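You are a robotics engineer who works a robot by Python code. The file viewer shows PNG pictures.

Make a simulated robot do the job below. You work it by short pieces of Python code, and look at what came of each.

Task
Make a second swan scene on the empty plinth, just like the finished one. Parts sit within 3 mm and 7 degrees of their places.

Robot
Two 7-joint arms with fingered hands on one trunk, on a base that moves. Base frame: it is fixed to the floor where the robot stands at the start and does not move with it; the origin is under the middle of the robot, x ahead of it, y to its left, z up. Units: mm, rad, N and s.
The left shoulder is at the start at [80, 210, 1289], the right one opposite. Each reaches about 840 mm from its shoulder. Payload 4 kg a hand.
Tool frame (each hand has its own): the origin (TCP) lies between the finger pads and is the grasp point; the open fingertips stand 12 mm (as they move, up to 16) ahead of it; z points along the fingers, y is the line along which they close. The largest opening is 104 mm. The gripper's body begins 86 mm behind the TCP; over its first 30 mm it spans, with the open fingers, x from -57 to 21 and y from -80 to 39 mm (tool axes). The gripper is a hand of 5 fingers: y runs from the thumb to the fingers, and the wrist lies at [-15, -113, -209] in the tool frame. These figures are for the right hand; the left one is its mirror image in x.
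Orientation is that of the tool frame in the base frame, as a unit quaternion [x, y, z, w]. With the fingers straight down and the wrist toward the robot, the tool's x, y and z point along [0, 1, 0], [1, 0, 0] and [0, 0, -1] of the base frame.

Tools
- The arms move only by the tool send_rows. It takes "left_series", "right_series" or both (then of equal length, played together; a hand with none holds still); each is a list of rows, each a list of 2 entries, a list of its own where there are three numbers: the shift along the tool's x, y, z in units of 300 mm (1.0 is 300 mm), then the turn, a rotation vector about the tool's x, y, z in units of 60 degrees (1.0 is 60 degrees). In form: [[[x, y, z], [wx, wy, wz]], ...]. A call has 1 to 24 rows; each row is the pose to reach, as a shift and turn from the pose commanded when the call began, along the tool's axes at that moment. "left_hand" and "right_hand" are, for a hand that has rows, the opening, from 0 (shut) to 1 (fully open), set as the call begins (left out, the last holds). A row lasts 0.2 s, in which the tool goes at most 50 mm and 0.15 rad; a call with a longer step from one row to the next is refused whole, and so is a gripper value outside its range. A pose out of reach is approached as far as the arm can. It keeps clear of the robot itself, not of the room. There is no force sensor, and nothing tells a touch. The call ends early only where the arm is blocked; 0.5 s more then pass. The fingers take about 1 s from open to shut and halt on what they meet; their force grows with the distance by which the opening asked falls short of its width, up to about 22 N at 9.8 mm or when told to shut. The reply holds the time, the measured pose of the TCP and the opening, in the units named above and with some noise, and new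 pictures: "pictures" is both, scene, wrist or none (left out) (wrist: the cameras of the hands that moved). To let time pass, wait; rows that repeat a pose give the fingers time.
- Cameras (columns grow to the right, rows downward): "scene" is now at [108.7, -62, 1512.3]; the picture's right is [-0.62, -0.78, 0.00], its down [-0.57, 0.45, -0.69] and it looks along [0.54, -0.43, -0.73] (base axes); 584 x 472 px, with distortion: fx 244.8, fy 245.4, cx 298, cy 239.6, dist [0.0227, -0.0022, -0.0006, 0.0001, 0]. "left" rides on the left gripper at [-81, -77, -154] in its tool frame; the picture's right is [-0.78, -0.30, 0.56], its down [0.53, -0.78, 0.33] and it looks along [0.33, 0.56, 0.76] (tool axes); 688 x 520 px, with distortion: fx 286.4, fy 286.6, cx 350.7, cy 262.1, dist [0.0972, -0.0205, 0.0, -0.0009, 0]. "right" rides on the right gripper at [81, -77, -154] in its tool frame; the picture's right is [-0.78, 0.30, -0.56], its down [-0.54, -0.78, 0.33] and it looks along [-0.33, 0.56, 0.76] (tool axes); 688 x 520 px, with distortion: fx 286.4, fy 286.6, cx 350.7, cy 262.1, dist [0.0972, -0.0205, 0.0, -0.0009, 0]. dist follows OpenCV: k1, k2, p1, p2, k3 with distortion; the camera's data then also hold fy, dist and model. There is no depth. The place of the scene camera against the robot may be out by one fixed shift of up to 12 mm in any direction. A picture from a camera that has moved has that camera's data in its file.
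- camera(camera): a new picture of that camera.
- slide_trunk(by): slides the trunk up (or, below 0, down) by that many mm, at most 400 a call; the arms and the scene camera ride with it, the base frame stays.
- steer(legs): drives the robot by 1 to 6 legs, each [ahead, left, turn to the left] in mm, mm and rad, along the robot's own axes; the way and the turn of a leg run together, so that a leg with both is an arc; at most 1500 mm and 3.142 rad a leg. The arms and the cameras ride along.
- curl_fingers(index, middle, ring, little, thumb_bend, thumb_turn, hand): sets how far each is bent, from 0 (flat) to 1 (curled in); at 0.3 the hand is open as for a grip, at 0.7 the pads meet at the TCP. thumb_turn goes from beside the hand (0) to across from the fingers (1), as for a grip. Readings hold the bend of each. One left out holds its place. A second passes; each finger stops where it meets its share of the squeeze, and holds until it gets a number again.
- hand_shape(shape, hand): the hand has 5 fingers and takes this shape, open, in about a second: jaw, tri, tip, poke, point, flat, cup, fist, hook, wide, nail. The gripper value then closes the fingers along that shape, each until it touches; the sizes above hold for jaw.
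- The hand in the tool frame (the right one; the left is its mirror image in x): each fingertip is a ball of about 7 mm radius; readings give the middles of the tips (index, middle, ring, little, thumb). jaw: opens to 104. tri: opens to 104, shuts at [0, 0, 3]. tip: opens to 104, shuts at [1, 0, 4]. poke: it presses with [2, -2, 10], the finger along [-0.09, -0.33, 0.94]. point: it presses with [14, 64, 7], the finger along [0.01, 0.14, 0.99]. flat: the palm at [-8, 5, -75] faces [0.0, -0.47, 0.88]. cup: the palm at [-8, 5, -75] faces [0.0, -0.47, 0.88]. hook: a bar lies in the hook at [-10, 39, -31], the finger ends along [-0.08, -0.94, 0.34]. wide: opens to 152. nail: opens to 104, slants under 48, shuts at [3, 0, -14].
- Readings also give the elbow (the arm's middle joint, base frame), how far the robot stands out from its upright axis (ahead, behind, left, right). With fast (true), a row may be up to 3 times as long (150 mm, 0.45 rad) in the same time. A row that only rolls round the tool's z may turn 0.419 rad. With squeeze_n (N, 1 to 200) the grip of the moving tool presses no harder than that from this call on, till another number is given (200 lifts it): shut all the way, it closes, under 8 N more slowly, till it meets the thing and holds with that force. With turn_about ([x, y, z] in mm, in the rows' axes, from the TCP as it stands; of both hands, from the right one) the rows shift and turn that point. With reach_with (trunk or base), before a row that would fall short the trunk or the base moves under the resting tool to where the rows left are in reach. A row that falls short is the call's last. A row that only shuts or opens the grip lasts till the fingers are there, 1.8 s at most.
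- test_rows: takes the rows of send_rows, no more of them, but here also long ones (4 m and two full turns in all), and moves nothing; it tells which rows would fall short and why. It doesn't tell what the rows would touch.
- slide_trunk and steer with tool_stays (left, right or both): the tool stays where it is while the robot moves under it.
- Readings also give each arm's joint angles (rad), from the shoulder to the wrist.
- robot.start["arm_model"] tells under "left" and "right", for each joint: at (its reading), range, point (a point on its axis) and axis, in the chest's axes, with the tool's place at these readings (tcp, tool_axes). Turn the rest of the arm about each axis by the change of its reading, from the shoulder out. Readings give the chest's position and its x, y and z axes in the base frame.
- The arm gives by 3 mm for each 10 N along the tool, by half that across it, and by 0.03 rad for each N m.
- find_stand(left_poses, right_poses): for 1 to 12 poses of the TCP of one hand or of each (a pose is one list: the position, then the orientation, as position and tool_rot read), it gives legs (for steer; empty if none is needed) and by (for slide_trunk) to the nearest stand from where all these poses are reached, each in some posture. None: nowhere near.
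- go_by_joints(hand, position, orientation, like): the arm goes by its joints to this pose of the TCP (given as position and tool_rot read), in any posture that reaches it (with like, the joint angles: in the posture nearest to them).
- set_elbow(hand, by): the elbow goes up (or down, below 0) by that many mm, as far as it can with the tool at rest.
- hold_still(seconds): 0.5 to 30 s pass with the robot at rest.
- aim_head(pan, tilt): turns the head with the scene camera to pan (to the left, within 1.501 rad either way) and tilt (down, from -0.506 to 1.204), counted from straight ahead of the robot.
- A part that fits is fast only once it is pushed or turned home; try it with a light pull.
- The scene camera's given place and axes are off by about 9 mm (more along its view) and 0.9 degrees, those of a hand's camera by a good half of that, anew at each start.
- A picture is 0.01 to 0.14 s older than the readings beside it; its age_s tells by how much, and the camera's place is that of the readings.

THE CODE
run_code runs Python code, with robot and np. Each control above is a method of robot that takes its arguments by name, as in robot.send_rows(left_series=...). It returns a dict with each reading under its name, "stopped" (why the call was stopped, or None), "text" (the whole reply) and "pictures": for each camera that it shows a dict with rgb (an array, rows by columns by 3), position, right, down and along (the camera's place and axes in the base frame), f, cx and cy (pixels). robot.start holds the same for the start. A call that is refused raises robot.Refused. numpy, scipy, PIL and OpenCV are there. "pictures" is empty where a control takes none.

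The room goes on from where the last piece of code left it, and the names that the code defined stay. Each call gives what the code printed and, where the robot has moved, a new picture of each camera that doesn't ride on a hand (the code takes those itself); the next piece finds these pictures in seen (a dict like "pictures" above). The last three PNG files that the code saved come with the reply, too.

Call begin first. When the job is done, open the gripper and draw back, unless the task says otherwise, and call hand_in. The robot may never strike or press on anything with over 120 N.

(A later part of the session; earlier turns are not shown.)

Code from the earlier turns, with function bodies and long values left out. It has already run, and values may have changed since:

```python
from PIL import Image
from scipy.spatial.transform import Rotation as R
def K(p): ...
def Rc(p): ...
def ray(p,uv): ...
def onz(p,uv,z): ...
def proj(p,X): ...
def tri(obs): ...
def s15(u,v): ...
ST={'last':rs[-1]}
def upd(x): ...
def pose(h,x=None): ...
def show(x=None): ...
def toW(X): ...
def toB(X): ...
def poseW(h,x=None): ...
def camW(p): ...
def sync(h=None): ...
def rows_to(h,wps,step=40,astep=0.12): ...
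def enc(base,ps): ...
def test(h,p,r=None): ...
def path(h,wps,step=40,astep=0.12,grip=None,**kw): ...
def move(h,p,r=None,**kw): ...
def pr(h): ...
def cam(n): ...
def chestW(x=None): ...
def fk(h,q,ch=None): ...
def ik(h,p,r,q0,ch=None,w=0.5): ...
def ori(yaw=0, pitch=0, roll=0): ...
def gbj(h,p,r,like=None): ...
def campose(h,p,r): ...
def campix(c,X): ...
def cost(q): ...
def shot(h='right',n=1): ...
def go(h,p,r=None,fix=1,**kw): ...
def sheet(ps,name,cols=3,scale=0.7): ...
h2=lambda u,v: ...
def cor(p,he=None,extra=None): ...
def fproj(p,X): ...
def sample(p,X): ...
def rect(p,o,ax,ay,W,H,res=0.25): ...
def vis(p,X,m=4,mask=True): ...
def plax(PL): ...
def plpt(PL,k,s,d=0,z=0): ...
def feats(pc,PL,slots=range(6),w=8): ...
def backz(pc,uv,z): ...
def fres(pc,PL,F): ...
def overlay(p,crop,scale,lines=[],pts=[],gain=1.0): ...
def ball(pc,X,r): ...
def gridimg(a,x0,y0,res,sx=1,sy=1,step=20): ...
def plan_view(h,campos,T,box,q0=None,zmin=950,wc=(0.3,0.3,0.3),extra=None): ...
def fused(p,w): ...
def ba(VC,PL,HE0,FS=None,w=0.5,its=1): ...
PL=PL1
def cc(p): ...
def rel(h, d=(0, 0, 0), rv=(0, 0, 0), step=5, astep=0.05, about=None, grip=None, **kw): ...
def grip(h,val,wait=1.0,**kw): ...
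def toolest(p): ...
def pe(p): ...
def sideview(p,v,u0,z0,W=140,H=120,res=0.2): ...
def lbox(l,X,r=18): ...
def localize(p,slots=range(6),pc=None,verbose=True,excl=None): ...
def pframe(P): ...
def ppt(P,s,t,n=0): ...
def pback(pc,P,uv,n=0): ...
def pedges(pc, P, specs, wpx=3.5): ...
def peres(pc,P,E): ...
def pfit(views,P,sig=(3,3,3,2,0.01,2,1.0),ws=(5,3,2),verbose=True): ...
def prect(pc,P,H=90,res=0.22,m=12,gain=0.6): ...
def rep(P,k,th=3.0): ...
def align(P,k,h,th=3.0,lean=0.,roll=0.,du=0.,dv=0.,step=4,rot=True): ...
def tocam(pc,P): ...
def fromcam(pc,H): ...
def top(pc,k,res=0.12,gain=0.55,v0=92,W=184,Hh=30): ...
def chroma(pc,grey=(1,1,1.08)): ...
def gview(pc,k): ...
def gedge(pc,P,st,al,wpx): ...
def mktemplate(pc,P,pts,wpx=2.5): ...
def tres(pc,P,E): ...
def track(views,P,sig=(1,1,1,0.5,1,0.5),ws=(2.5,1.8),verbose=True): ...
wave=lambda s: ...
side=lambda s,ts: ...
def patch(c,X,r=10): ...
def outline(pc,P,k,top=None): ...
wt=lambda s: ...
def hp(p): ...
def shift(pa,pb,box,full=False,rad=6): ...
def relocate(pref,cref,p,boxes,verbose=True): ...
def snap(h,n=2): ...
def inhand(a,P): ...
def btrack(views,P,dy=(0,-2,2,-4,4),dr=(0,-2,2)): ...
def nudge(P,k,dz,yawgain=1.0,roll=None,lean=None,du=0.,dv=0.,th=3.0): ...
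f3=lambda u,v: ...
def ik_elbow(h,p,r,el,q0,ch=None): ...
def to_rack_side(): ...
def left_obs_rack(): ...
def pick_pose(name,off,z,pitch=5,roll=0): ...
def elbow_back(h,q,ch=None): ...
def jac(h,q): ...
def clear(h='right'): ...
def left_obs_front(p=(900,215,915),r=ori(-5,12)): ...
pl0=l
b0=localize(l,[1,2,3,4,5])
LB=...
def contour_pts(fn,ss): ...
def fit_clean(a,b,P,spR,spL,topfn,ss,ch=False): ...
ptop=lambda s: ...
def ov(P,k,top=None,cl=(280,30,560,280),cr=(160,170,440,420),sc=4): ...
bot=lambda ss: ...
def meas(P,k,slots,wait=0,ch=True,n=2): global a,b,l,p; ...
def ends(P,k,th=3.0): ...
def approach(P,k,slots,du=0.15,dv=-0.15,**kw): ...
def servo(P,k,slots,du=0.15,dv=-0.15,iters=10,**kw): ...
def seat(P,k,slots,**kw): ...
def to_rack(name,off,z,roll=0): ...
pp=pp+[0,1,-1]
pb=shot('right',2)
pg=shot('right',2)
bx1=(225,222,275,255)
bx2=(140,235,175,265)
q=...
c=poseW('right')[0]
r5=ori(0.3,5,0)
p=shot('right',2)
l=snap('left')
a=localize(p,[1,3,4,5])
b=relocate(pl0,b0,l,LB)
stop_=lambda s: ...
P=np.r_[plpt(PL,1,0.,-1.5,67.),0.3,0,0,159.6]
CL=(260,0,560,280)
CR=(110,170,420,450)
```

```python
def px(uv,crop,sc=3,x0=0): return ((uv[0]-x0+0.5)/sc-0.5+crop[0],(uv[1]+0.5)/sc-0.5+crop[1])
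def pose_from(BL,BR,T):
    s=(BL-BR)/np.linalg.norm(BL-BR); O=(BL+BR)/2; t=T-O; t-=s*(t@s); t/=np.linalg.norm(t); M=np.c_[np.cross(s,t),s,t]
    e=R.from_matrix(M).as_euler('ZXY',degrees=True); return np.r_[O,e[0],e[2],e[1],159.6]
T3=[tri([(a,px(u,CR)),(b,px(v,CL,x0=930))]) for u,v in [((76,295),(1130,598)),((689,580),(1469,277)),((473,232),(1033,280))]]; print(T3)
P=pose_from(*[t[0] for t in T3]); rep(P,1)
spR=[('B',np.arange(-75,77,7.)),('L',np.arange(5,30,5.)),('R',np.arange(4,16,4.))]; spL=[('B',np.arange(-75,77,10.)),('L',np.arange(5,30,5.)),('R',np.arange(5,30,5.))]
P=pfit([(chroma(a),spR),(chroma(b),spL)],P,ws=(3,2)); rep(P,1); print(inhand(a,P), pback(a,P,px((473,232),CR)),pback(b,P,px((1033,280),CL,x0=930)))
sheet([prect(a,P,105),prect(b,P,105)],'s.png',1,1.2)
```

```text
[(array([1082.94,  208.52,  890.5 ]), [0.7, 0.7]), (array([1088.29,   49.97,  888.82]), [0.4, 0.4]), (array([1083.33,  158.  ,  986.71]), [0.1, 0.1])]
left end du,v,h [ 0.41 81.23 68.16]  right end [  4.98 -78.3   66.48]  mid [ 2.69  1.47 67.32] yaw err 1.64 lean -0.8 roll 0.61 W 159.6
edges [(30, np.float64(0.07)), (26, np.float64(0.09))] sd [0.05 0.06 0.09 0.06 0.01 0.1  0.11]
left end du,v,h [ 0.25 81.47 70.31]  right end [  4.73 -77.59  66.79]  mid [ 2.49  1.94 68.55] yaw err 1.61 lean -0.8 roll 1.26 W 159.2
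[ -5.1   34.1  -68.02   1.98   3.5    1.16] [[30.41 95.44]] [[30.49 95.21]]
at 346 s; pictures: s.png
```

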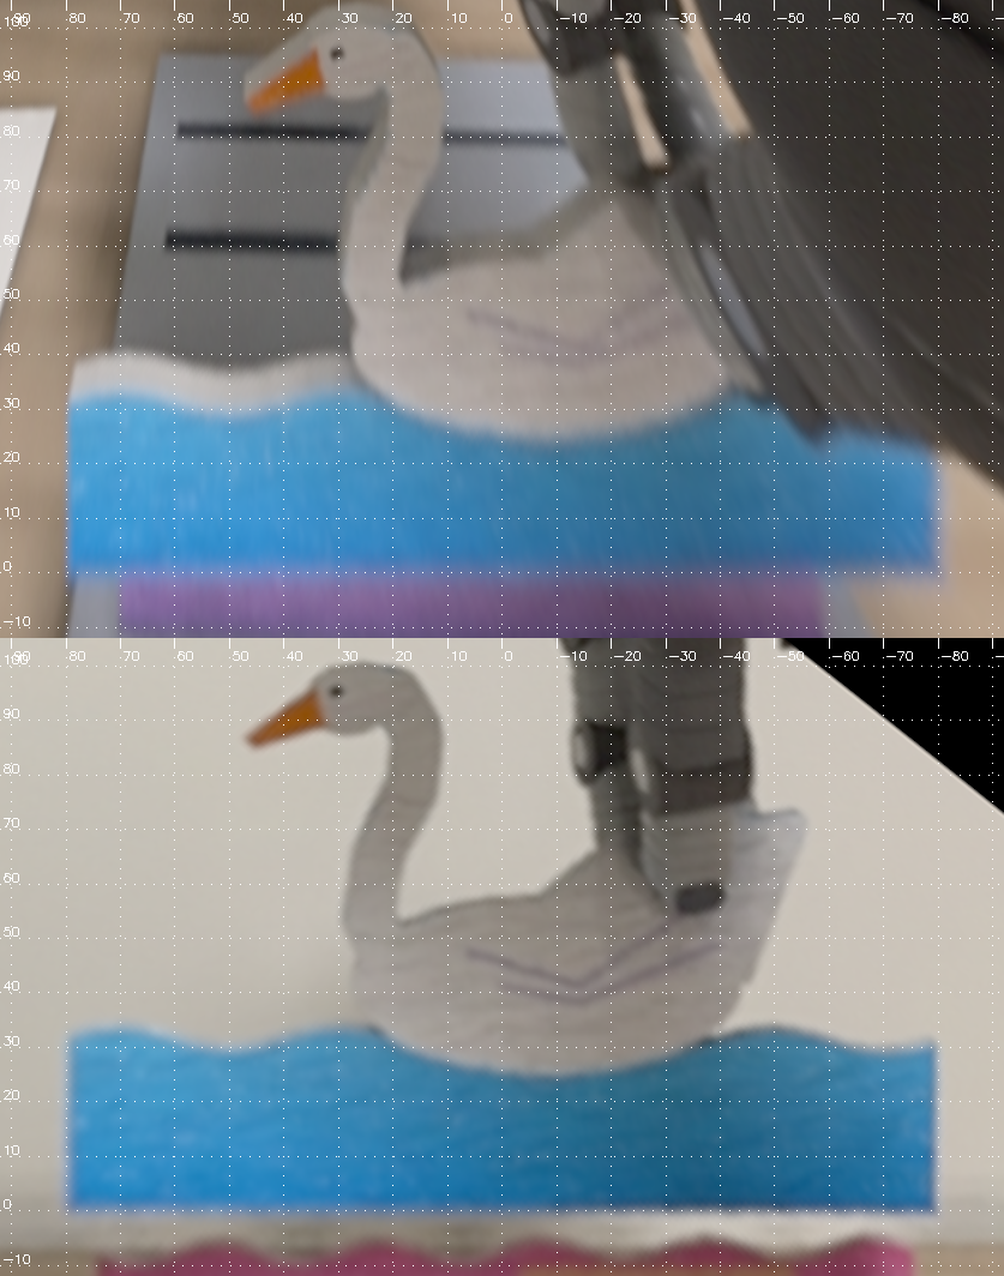

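```python
LB=[patch(b0,x) for x in [(1043,221,812),(1044,35,812),(1042,106,812),(1042,149,812),onz(b0,px((720,832),(280,30),4),822),onz(b0,px((1067,552),(280,30),4),803),onz(b0,px((1007,575),(280,30),4),803),(1061,204,828),(1061,52,828)]]
for bx,x in LB: print(np.round(x),shift(pl0,l,bx,True))
b=relocate(pl0,b0,l,LB)
P=pfit([(chroma(a),spR),(chroma(b),spL)],P,ws=(2,)); rep(P,1); W2=P[6]/2
stop_=lambda s:31.3+2*np.cos(2*np.pi*(s-70)/40); belly=lambda s:25+((s+8)/32)**2*9
beak=[((33.7,92),(0,1)),((38,92.5),(1,-0.62)),((42,90),(1,-0.62)),((38,88),(1,-0.35)),((42,86.5),(1,-0.35))]
ptsR=bot(np.arange(-74,77,8.))+side(W2,[8,14,20,26])+side(-W2,[6,12,17])+contour_pts(stop_,np.arange(32,78,6.))+contour_pts(belly,np.arange(-32,20,7.))+beak
ptsL=bot(np.arange(-60,52,12.))+side(W2,[20,26])+side(-W2,[14,20,26])+contour_pts(stop_,[32,39,46,52,-46,-53,-60])+contour_pts(belly,np.arange(-32,20,7.))+beak
TR=mktemplate(chroma(a),P,ptsR,2);TL_=mktemplate(chroma(b),P,ptsL,2);print(len(TR),len(ptsR),len(TL_),len(ptsL))
P=nudge(P,1,-25,roll=-1.2,lean=0); P=meas(P,1,[1,3,4,5],0)
P=nudge(P,1,-22,roll=-1.2,lean=0); P=meas(P,1,[1,3,4,5],0); ov(P,1,stop_,CL,CR)
```

```text
[1043  221  812] (array([ 0.16, -0.22]), 0.9822474063713059)
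[1044   35  812] (array([ 0.91, -0.8 ]), 0.9169395351147746)
[1042  106  812] (array([ 0.07, -0.04]), 0.9467484216028806)
[1042  149  812] (array([0.06, 0.09]), 0.9613610309533032)
[975. 122. 822.] (array([ 0.47, -0.23]), 0.9937363412197252)
[998.  24. 803.] (array([ 0.42, -0.32]), 0.9603532444817182)
[1004.   34.  803.] (array([ 0.64, -0.37]), 0.9617042900372631)
[1061  204  828] (array([ 0.28, -0.21]), 0.9854644317124674)
[1061   52  828] (array([ 0.51, -0.3 ]), 0.9734535024391059)
reloc 9 [ 0.26  0.2  -0.26] [ 0.01 -0.01  0.04] 1.45
edges [(30, np.float64(0.06)), (26, np.float64(0.09))] sd [0.05 0.05 0.09 0.05 0.01 0.09 0.1 ]
left end du,v,h [ 0.03 81.39 70.87]  right end [  4.61 -77.77  67.23]  mid [ 2.32  1.81 69.05] yaw err 1.65 lean -0.8 roll 1.31 W 159.3
47 47 35 35
  nudge [ -2.31  -1.83 -25.  ] [-2.51  0.78 -1.65]
left end du,v,h [ 0.95 77.23 39.78]  right end [  0.63 -81.87  47.05]  mid [ 0.79 -2.32 43.42] yaw err -0.12 lean -1.4 roll -2.62 W 159.3
    t 347.4 score 0.11 in hand [ -4.05  32.06 -68.63   1.85   2.55  -0.41]
  nudge [ -0.8    2.32 -22.  ] [1.42 1.38 0.12]
left end du,v,h [-1.88 81.4  22.96]  right end [ -0.38 -77.85  20.94]  mid [-1.13  1.78 21.95] yaw err 0.54 lean 0.8 roll 0.73 W 159.3
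    t 349.0 score 0.17 in hand [ -4.81  34.35 -67.77   2.35   3.02   1.46]
at 349 s; pictures: scene, s.png
```

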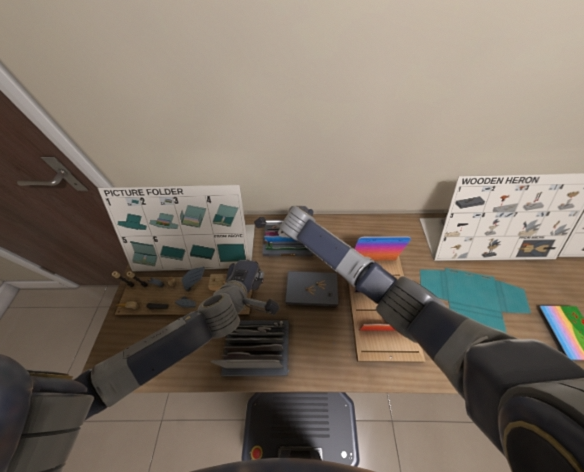

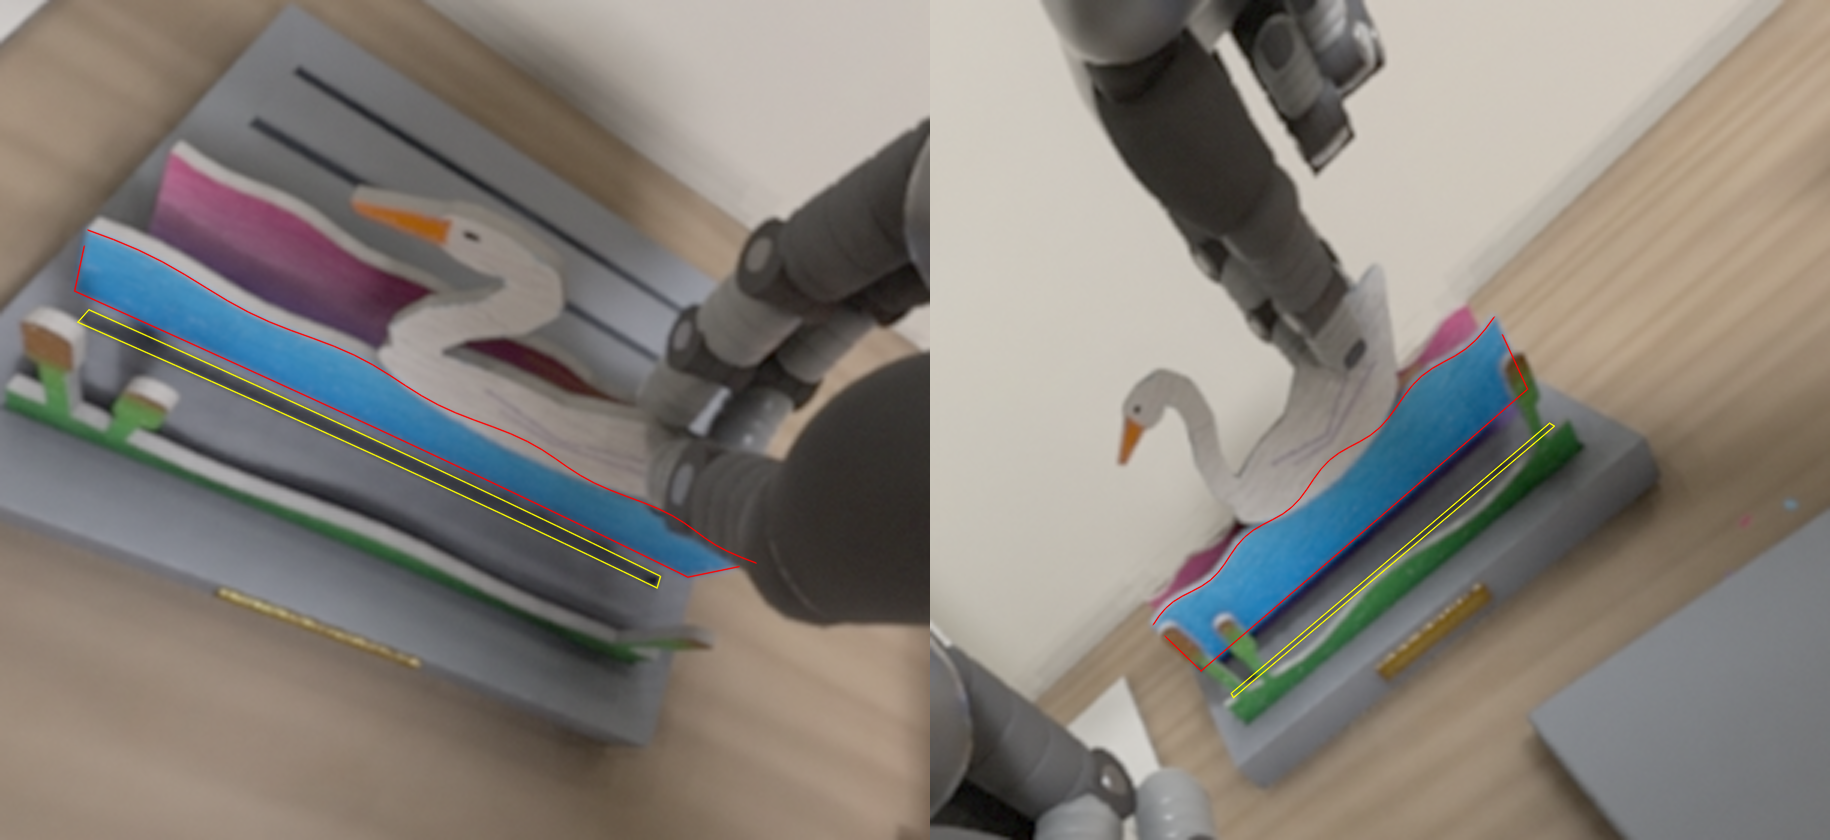

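```python
def servo(P,k,slots,du=0.25,dv=-0.1,iters=10,roll=None,**kw):
    P=meas(P,k,slots,0,**kw)
    for i in range(iters):
        e=ends(P,k); lo=np.argmin(e[:,2]); h=e[lo,2]
        if e[:,2].max()<-2.0 and abs(e[:,0]-du).max()<2: print('IN'); return P,True
        if h<-1.4 and abs(e[lo,0]-du)<1.8:
            other=e[1-lo,0]-e[lo,0]
            if abs(other)>1.3: P=nudge(P,k,-0.5,yawgain=0.8,du=du,dv=dv)
            else: P=nudge(P,k,-2.5,yawgain=0.6,du=du+0.5*(e[:,0].mean()-du),dv=dv+0.3*(e[:,1].mean()-dv))
        elif h<0.8:
            if abs(e[lo,0]-du)<0.6 and abs(e[:,1].mean()-dv)<0.9 and ST.get('pushed',0)<1:
                ST['pushed']=1; rel('right',(0,0,-2),step=1); P=P.copy(); P[2]-=1.5
            else:
                ST['pushed']=0; rel('right',(0,0,3),step=3); P=P.copy(); P[2]+=2; print('  back off')
        elif h<3.2 and abs(e[lo,0]-du)<0.6 and abs(e[1-lo,0]-du)<1.5 and abs(e[:,1].mean()-dv)<0.8:
            ST['pushed']=0; P=nudge(P,k,-(h+2.4),yawgain=0,du=e[:,0].mean()-0.7*(e[lo,0]-du),dv=dv+0.4*(e[:,1].mean()-dv))
        else:
            rr_=roll if roll is not None and abs(P[5]-roll)>0.8 else None
            P=nudge(P,k,(2.2-h if h>3 or h<1.2 else 0)+(1.5 if rr_ is not None else 0),yawgain=0.9,roll=rr_,du=du+0.15*(e[:,0].mean()-du),dv=dv+0.15*(e[:,1].mean()-dv))
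        if ST['last']['stopped']: return P,False
        P=meas(P,k,slots,0,**kw)
    return P,False
P=nudge(P,1,-13,roll=1.5,lean=0); ST['pushed']=0
P,ok=servo(P,1,[4,5],roll=1.5); ov(P,1,stop_,CL,CR)
```

```text
nudge [  1.14  -1.77 -13.  ] [ 0.77 -0.81 -0.54]
left end du,v,h [ 0.86 79.72 11.15]  right end [  0.56 -79.48   6.35]  mid [0.71 0.12 8.75] yaw err -0.11 lean -0.1 roll 1.73 W 159.3
    t 350.2 score 0.15 in hand [ -4.77  34.78 -67.56   2.14   2.97   1.72]
  nudge [-0.39 -0.19 -4.15] [0.  0.  0.1]
left end du,v,h [-0.03 79.14  7.29]  right end [ -0.15 -80.05   2.25]  mid [-0.09 -0.46  4.77] yaw err -0.04 lean -0.0 roll 1.82 W 159.3
    t 351.1 score 0.17 in hand [ -4.74  34.78 -67.6    2.16   3.03   1.73]
  nudge [ 0.28  0.22 -4.65] [ 0.  0. -0.]
left end du,v,h [ 4.37 77.05  1.31]  right end [ -0.23 -82.15   1.41]  mid [ 2.07 -2.55  1.36] yaw err -1.65 lean -1.1 roll -0.04 W 159.3
    t 351.8 score 0.16 in hand [ -2.85  32.42 -68.46   0.71   2.11  -0.21]
  nudge [-1.56  2.08  1.5 ] [1.54 0.   1.49]
left end du,v,h [ 4.62 77.21  1.12]  right end [ -0.11 -81.99   1.49]  mid [ 2.26 -2.39  1.3 ] yaw err -1.70 lean -1.3 roll -0.13 W 159.3
    t 352.3 score 0.15 in hand [ -1.67  30.68 -69.2   -0.65   1.78  -1.81]
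  nudge [-1.71  1.94  2.58] [1.63 0.   1.53]
left end du,v,h [-2.43 77.6   1.64]  right end [  0.4  -81.65   1.58]  mid [-1.02 -2.02  1.61] yaw err 1.02 lean -0.7 roll 0.02 W 159.3
    t 352.8 score 0.15 in hand [ -2.77  29.17 -69.97   0.61   2.31  -3.16]
  nudge [1.07 1.64 1.5 ] [ 1.48  0.   -0.92]
left end du,v,h [ 0.02 78.12  3.49]  right end [  1.21 -81.13   1.34]  mid [ 0.61 -1.5   2.41] yaw err 0.43 lean -1.4 roll 0.77 W 159.3
    t 353.5 score 0.19 in hand [ -1.77  28.24 -70.85   0.9    1.52  -3.9 ]
  nudge [-0.32  1.19  0.  ] [ 0.    0.   -0.38]
left end du,v,h [ 1.15 80.2   3.75]  right end [  1.64 -79.05   1.25]  mid [1.4  0.57 2.5 ] yaw err 0.18 lean -2.4 roll 0.90 W 159.3
    t 354.3 score 0.17 in hand [ -1.21  28.54 -70.69   1.13   0.99  -3.65]
  nudge [-0.97 -0.58  0.  ] [ 0.    0.   -0.16]
left end du,v,h [-1.15 78.95  3.15]  right end [  1.33 -80.29   1.49]  mid [ 0.09 -0.67  2.32] yaw err 0.89 lean -2.1 roll 0.60 W 159.3
    t 354.8 score 0.18 in hand [ -1.98  28.62 -71.02   1.84   1.34  -3.94]
  nudge [0.13 0.48 1.5 ] [ 0.9  0.  -0.8]
left end du,v,h [-2.62 82.42 12.47]  right end [ -0.53 -76.28  -0.71]  mid [-1.57  3.07  5.88] yaw err 0.75 lean -1.4 roll 4.75 W 159.3
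    t 355.4 score 0.20 in hand [ -3.05  31.63 -69.65   2.41   2.08  -0.75]
  back off
left end du,v,h [-2.48 82.47 15.33]  right end [  0.32 -76.25   2.38]  mid [-1.08  3.11  8.85] yaw err 1.01 lean -1.5 roll 4.67 W 159.3
    t 356.1 score 0.17 in hand [ -2.99  31.66 -69.49   2.67   1.86  -0.88]
  nudge [ 1.14 -2.72  1.5 ] [-3.17  0.   -0.91]
left end du,v,h [ 0.17 81.79 13.65]  right end [  0.72 -77.39   8.29]  mid [ 0.45  2.2  10.97] yaw err 0.20 lean -1.5 roll 1.93 W 159.3
    t 356.7 score 0.15 in hand [ -3.07  31.84 -69.19   2.63   1.77  -0.7 ]
at 357 s; pictures: scene, s.png
```

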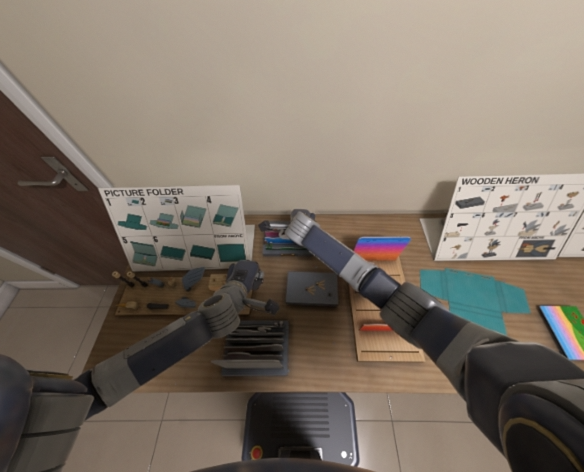

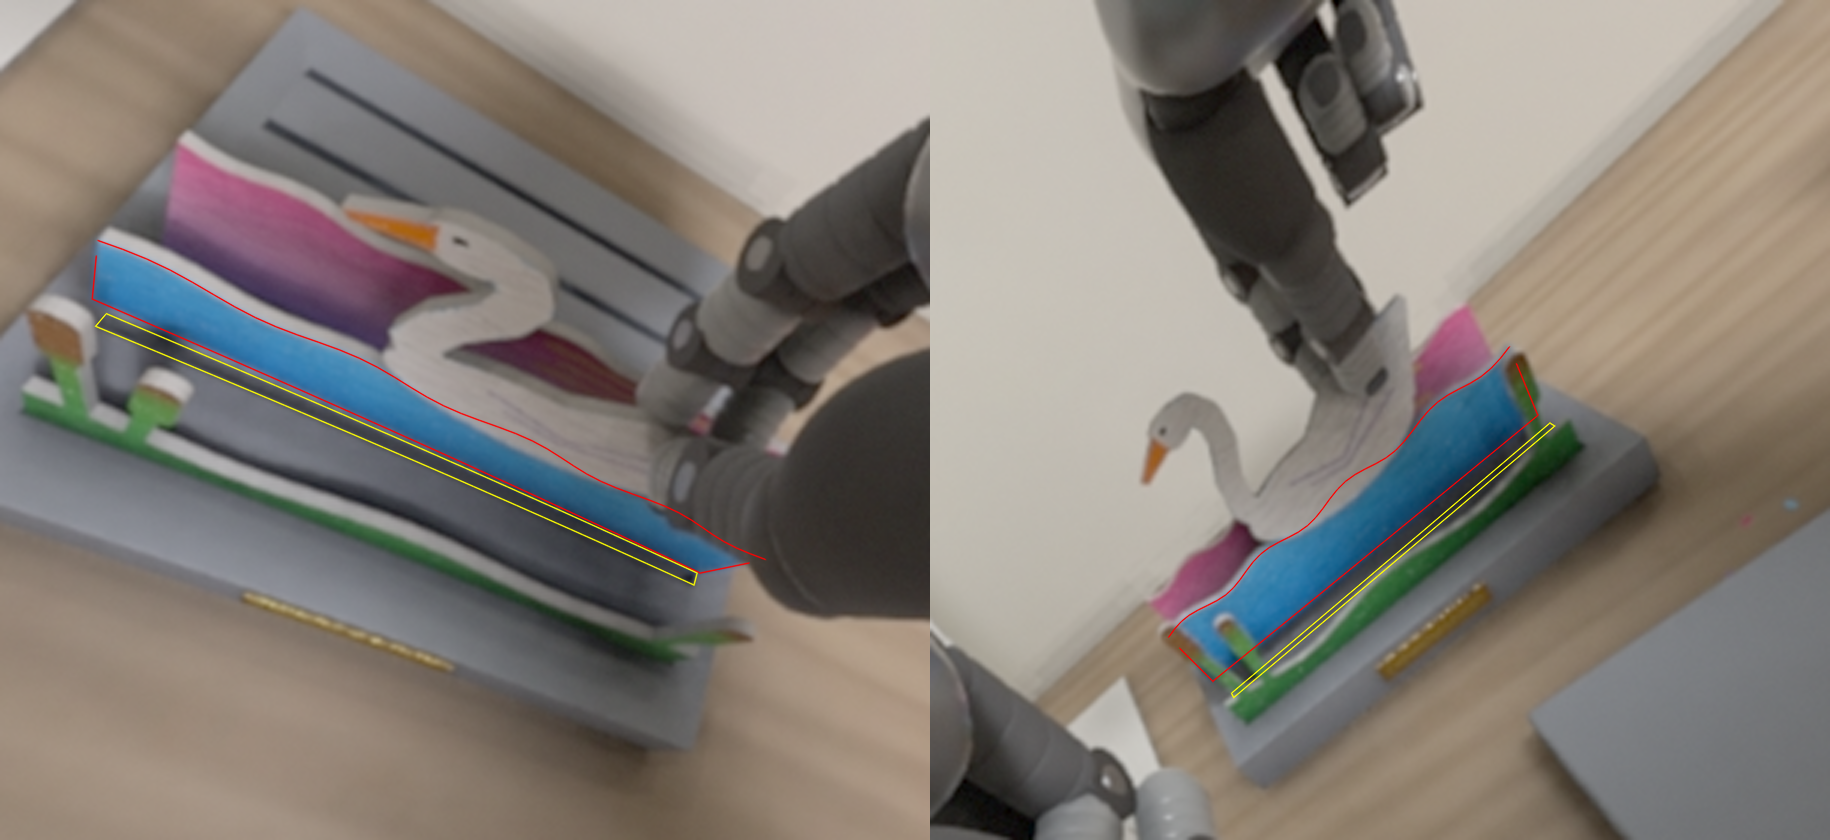

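```python
def servo(P,k,slots,du=0.1,dv=0.0,iters=10,roll=1.5,hb=0.,**kw):
    P=meas(P,k,slots,0,**kw); sg=np.sign(roll)
    for i in range(iters):
        e=ends(P,k); e[:,2]-=hb; lo=np.argmin(e[:,2]); h=e[lo,2]; vm=e[:,1].mean(); dvi=dv+1.3*sg
        if e[:,2].max()<-2.0 and abs(e[:,0]-du).max()<2: print('IN'); return P,True
        if h<-1.3 and abs(e[lo,0]-du)<1.8:
            other=e[1-lo,0]-e[lo,0]; hi=e[1-lo,2]; tv=dv-0.25*(1 if lo==1 else -1)
            if hi>-1 and (abs(other)>1.3 or abs(vm-tv)>0.6): P=nudge(P,k,-float(np.clip(hi-2,0,1.5)),yawgain=0.8,du=du+0.3*(e[:,0].mean()-du),dv=tv)
            else: P=nudge(P,k,-2.5,yawgain=0.6,du=du+0.5*(e[:,0].mean()-du),dv=tv+0.3*(vm-tv))
        elif h<0.6:
            rel('right',(0,0,3),step=3); P=P.copy(); P[2]+=2; print('  back off')
        elif h<3.5 and abs(e[lo,0]-du)<0.7 and abs(e[1-lo,0]-du)<2.5 and abs(vm-dvi)<1.0 and P[5]*sg>0.6:
            P=nudge(P,k,-(h+2.4),yawgain=0,du=e[:,0].mean()-0.7*(e[lo,0]-du),dv=dvi+0.4*(vm-dvi))
        else:
            rr_=roll if abs(P[5]-roll)>0.9 else None; hm=e[:,2].mean(); rl_=P[5] if rr_ is None else roll
            P=nudge(P,k,2.4+80*abs(np.radians(rl_))-hm,yawgain=0.9,roll=rr_,lean=0 if abs(P[4])>1.5 else None,du=du+0.15*(e[:,0].mean()-du),dv=dvi+0.15*(vm-dvi))
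        if ST['last']['stopped']: return P,False
        P=meas(P,k,slots,0,**kw)
    return P,False
P,ok=servo(P,1,[4,5],roll=1.8,hb=1.2,iters=8); ov(P,1,stop_,CL,CR)
```

```text
left end du,v,h [ 0.19 81.76 13.57]  right end [  0.77 -77.42   8.25]  mid [ 0.48  2.17 10.91] yaw err 0.21 lean -1.5 roll 1.91 W 159.3
    t 356.7 score 0.16 in hand [ -3.06  31.85 -69.23   2.65   1.78  -0.72]
  nudge [-0.32 -0.74 -4.64] [ 0.    1.51 -0.19]
left end du,v,h [ 1.66 80.71  8.24]  right end [ -0.78 -78.47   3.64]  mid [0.44 1.12 5.94] yaw err -0.88 lean -0.0 roll 1.65 W 159.3
    t 357.4 score 0.17 in hand [ -2.39  32.04 -69.73   2.11   1.64  -0.89]
  nudge [-0.29  0.15 -0.03] [0.   0.   0.79]
left end du,v,h [-0.8  80.21  7.27]  right end [ -0.38 -78.99   2.74]  mid [-0.59  0.61  5.  ] yaw err 0.15 lean 0.2 roll 1.63 W 159.3
    t 358.1 score 0.18 in hand [ -2.46  31.96 -69.73   2.19   1.72  -0.8 ]
  nudge [ 0.33  0.42 -3.94] [0. 0. 0.]
left end du,v,h [ 1.19 79.02  1.34]  right end [ -0.   -80.23  -0.08]  mid [ 0.59 -0.61  0.63] yaw err -0.43 lean -0.4 roll 0.51 W 159.3
    t 358.7 score 0.16 in hand [ -1.82  30.65 -69.59   1.65   1.14  -1.96]
  back off
left end du,v,h [ 1.51 78.72  4.55]  right end [  0.22 -80.55   4.03]  mid [ 0.87 -0.91  4.29] yaw err -0.46 lean -0.8 roll 0.19 W 159.3
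    t 359.2 score 0.14 in hand [ -1.6   30.36 -69.64   1.64   0.92  -2.26]
  nudge [-0.66  1.88  1.83] [1.61 0.   0.42]
left end du,v,h [-0.04 79.72  7.42]  right end [  0.03 -79.48   2.76]  mid [-0.01  0.12  5.09] yaw err 0.02 lean -0.5 roll 1.68 W 159.3
    t 359.9 score 0.18 in hand [ -1.17  30.52 -70.95   1.65   0.99  -2.23]
  nudge [0.09 1.   0.85] [ 0.    0.   -0.02]
left end du,v,h [-0.09 81.05  8.18]  right end [ -0.07 -78.15   3.61]  mid [-0.08  1.45  5.9 ] yaw err 0.01 lean -0.6 roll 1.64 W 159.3
    t 360.5 score 0.16 in hand [ -1.32  30.44 -70.45   1.64   0.93  -2.26]
  nudge [ 0.12 -0.09 -4.81] [0. 0. 0.]
left end du,v,h [ 0.56 81.66  3.83]  right end [  0.16 -77.55  -0.26]  mid [0.36 2.06 1.79] yaw err -0.15 lean 0.2 roll 1.47 W 159.3
    t 361.2 score 0.17 in hand [ -2.13  30.2  -70.35   1.5    1.63  -2.42]
  nudge [-0.17 -2.31 -0.63] [0.   0.   0.12]
left end du,v,h [ 0.11 79.76  3.54]  right end [  0.12 -79.44  -1.15]  mid [0.11 0.16 1.19] yaw err 0.00 lean -0.5 roll 1.69 W 159.3
    t 361.7 score 0.18 in hand [ -1.43  30.36 -70.39   1.56   0.99  -2.35]
at 362 s; pictures: scene, s.png
```

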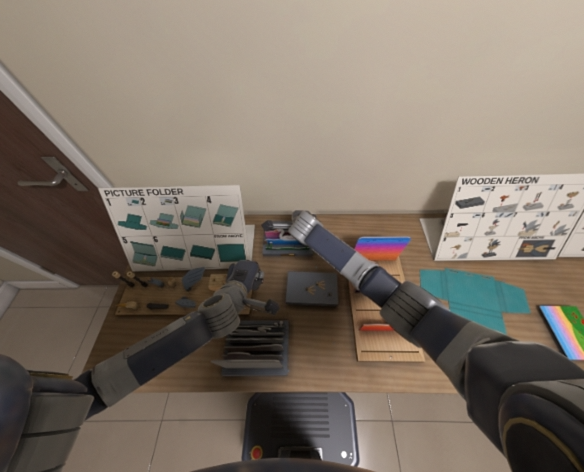

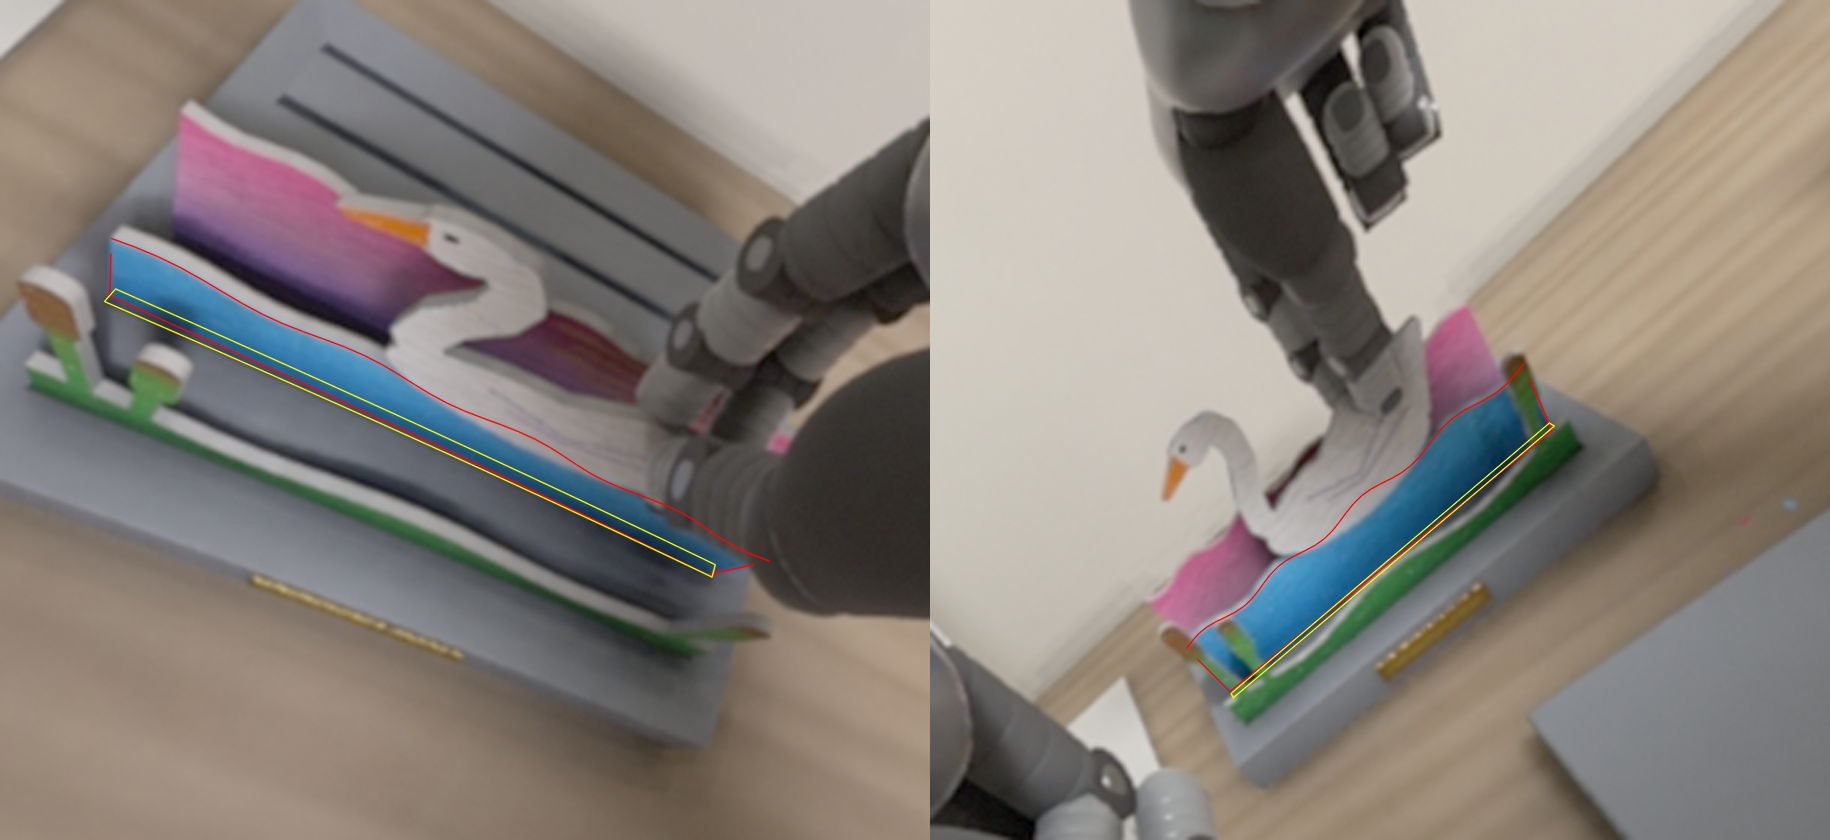

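```python
P,ok=servo(P,1,[4,5],roll=1.8,hb=1.2,iters=6); ov(P,1,stop_,CL,CR)
```

```text
left end du,v,h [ 0.13 79.77  3.5 ]  right end [  0.1  -79.43  -1.13]  mid [0.12 0.17 1.18] yaw err -0.01 lean -0.5 roll 1.67 W 159.3
    t 361.7 score 0.18 in hand [ -1.43  30.37 -70.4    1.54   0.97  -2.37]
  nudge [-0.01 -0.3  -2.5 ] [0.   0.   0.01]
left end du,v,h [ 0.57 79.22  1.01]  right end [  0.29 -79.99  -3.12]  mid [ 0.43 -0.38 -1.05] yaw err -0.10 lean -0.7 roll 1.49 W 159.3
    t 362.4 score 0.17 in hand [ -1.36  30.43 -70.21   1.48   0.8   -2.56]
  nudge [-0.17  0.09 -2.5 ] [0.   0.   0.06]
left end du,v,h [ 0.29 79.93 -1.43]  right end [  0.13 -79.28  -5.87]  mid [ 0.21  0.33 -3.65] yaw err -0.06 lean -0.7 roll 1.60 W 159.3
    t 363.0 score 0.16 in hand [ -1.46  30.35 -70.1    1.57   0.9   -2.39]
IN
at 363 s; pictures: scene, s.png
```

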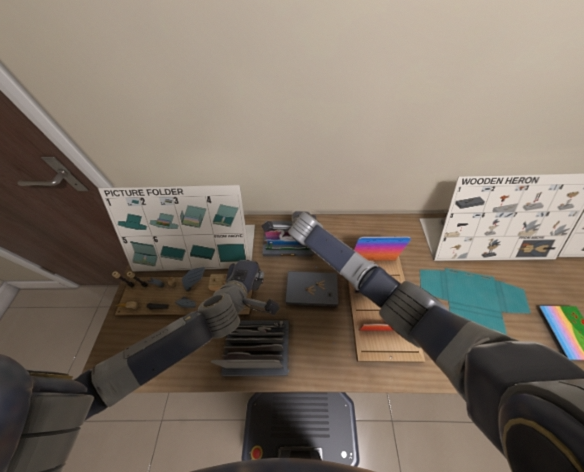

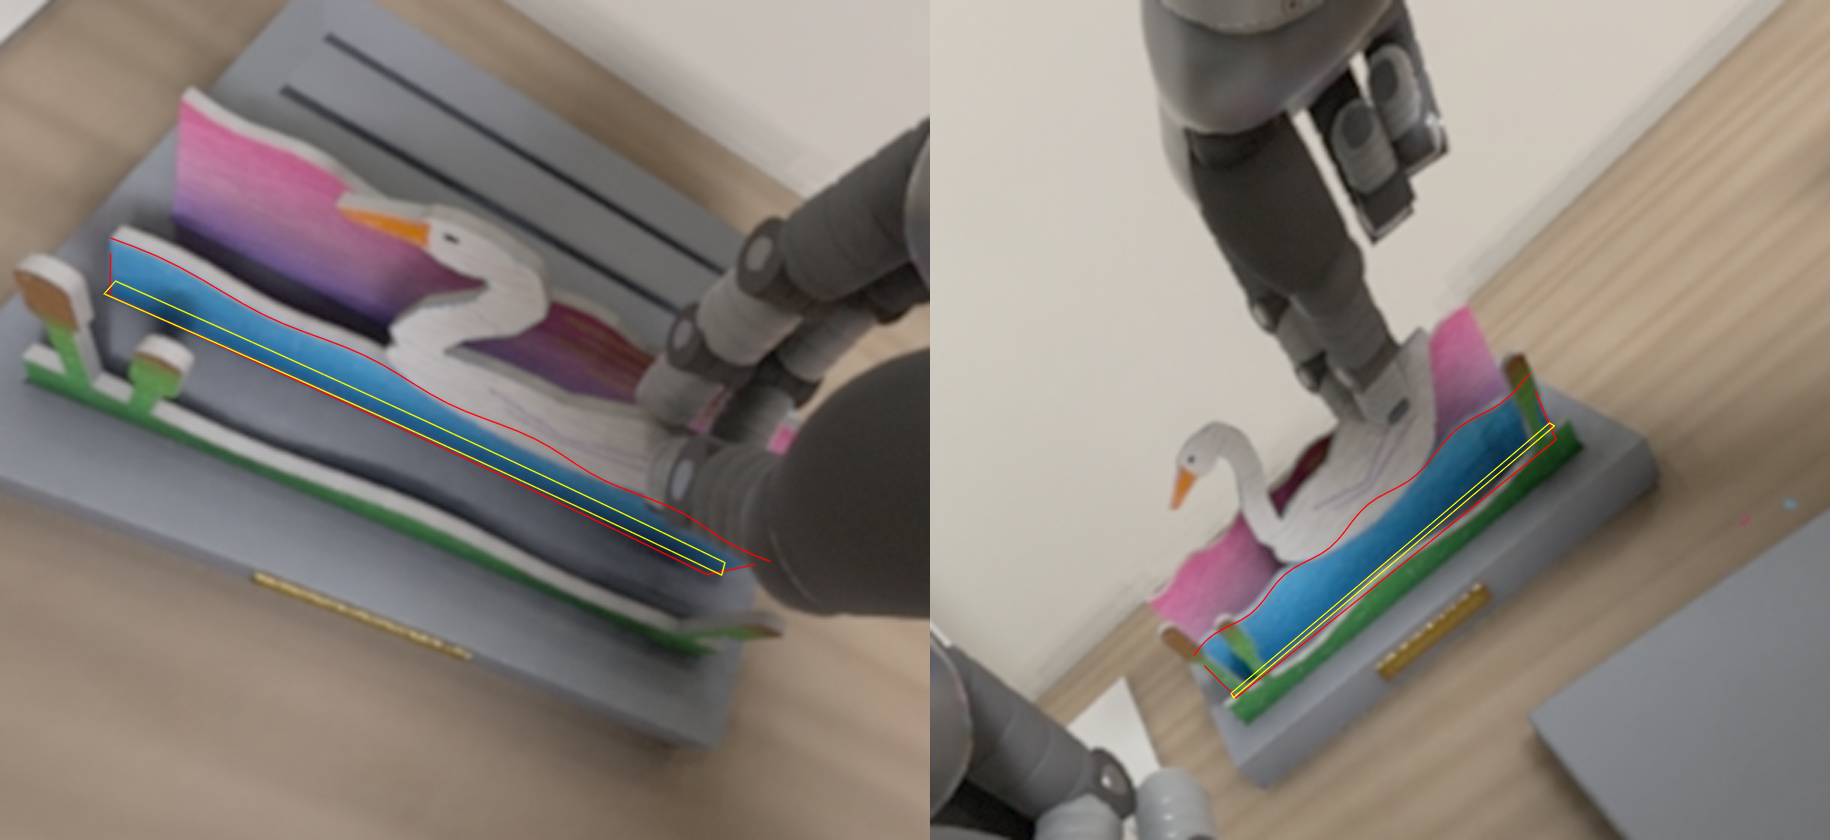

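```python
P=seat(P,1,[4,5]); ov(P,1,stop_,CL,CR); pe(p)
```

```text
left end du,v,h [ 0.39 79.23 -4.89]  right end [  0.26 -80.01  -7.81]  mid [ 0.33 -0.39 -6.35] yaw err -0.05 lean -0.4 roll 1.05 W 159.3
    t 363.7 score 0.16 in hand [ -1.34  30.36 -70.56   1.57   1.    -2.35]
left end du,v,h [-0.34 79.48 -8.59]  right end [ -0.34 -79.78  -9.87]  mid [-0.34 -0.15 -9.23] yaw err -0.00 lean -0.0 roll 0.46 W 159.3
    t 364.4 score 0.14 in hand [ -1.27  30.34 -70.37   1.59   0.88  -2.4 ]
left end du,v,h [ -0.01  79.83 -10.63]  right end [  0.57 -79.44 -11.1 ]  mid [  0.28   0.19 -10.86] yaw err 0.21 lean 0.6 roll 0.17 W 159.3
    t 365.1 score 0.15 in hand [ -2.03  30.99 -69.65   1.8    1.41  -2.07]
left end du,v,h [ -0.2   79.98 -11.86]  right end [  0.57 -79.29 -11.98]  mid [  0.18   0.35 -11.92] yaw err 0.28 lean 0.1 roll 0.04 W 159.3
    t 365.9 score 0.16 in hand [ -2.2   30.53 -69.25   1.86   1.56  -2.24]
left end du,v,h [ -0.28  79.92 -11.77]  right end [  0.62 -79.35 -12.02]  mid [  0.17   0.28 -11.9 ] yaw err 0.33 lean 0.1 roll 0.09 W 159.3
    t 366.5 score 0.16 in hand [ -2.14  30.52 -69.05   1.86   1.53  -2.28]
tool [1084.13   93.84  877.91] [ 2.04 -1.71 -0.89]
at 367 s; pictures: scene, s.png
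```

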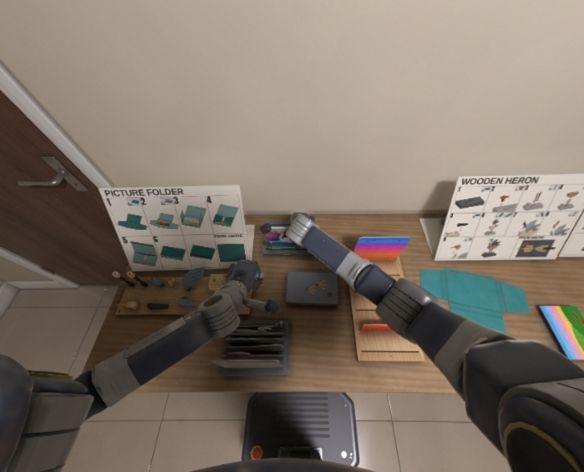

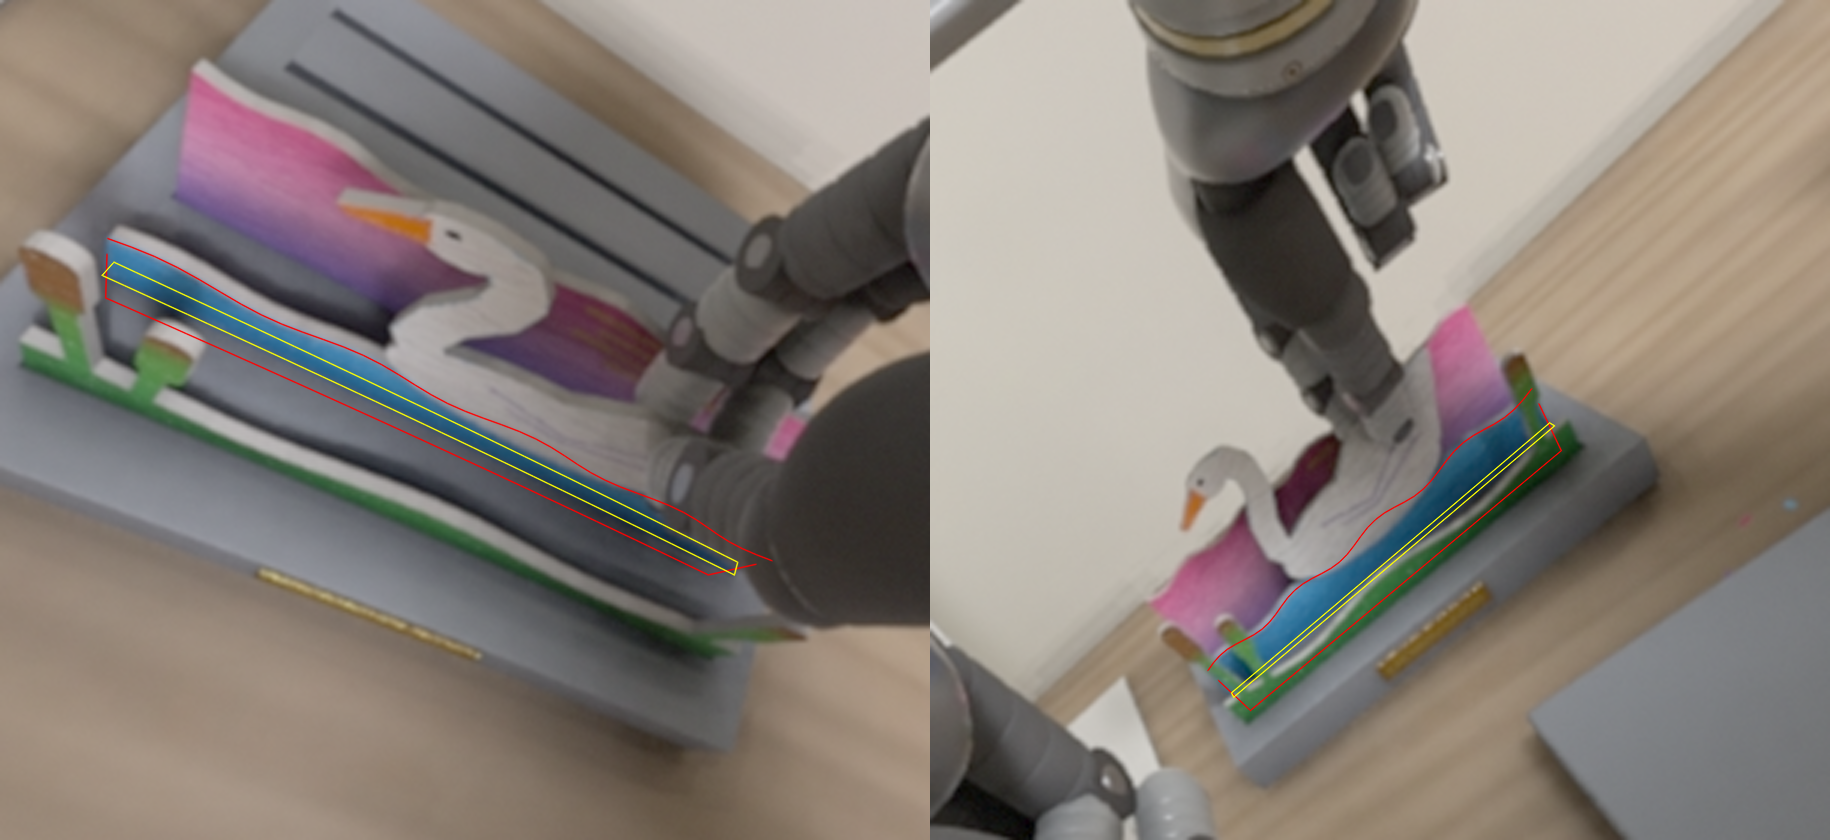

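```python
rel('right',(0,0,5.5),step=2); grip('right',0.075,wait=1.2)
rel('right',(0,0,20),step=4); rel('right',(0,0,45),step=10)
P=meas(P,1,[3,4,5],0.5); PSWAN=P.copy(); TSWAN=(TR,TL_); ov(P,1,stop_,CL,CR)
```

```text
width 7.3 [[8.8, 10.3, 4.4], [-8.7, 10.4, 3.3], [-24.3, -7.8, -54.9], [-37.7, -8.8, -60.7], [-0.4, -12.0, 3.7]]
left end du,v,h [ -0.28  79.33 -11.98]  right end [  0.26 -79.94 -11.95]  mid [ -0.01  -0.31 -11.96] yaw err 0.19 lean 0.2 roll -0.01 W 159.3
    t 373.3 score 0.16 in hand [  -2.92   27.98 -137.28    1.74    1.44   -2.22]
at 373 s; pictures: scene, s.png
```

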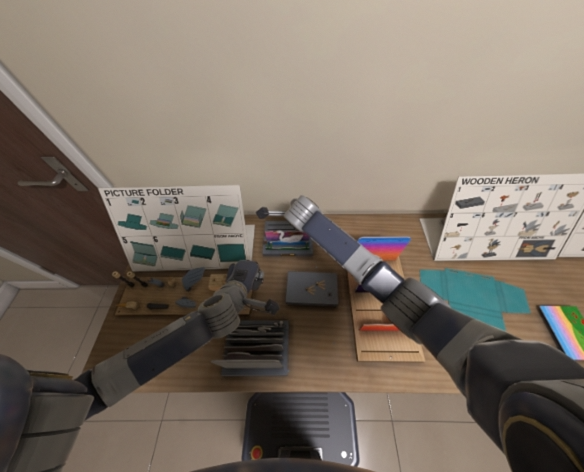

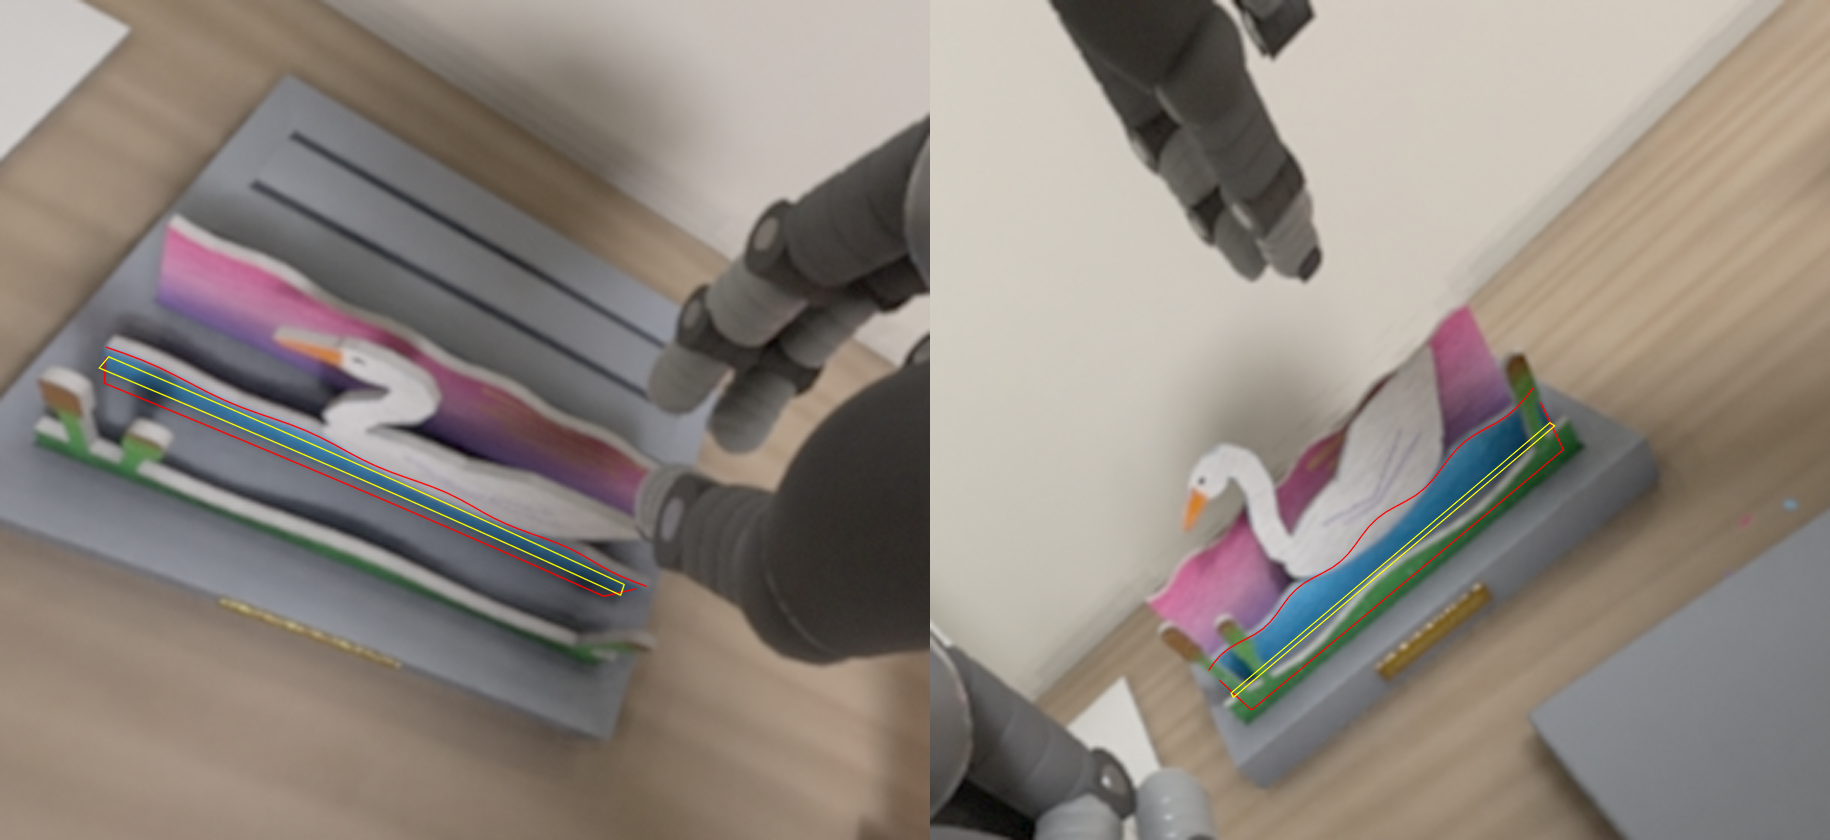

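```python
grip('right',0.11,wait=0.5)
REF=[]
for tp,o in [((1150,140,965),(0.3,2,-8)),((1129.4,160,935),(0.3,2,0)),((1129.4,160,905),(0.3,2,0))]:
    go('right',tp,ori(*o),step=12,fix=0); q=shot('right',3); REF.append(q)
sheet([overlay(q,np.array([130,150,430,450]),2,gain=1.6) for q in REF],'s.png',3,0.9)
```

```text
width 9.5 [[8.1, 12.3, 4.3], [-8.0, 13.2, 4.5], [-24.3, -7.8, -54.9], [-37.7, -8.8, -60.7], [0.2, -13.2, 2.7]]
at 380 s; pictures: scene, s.png
```

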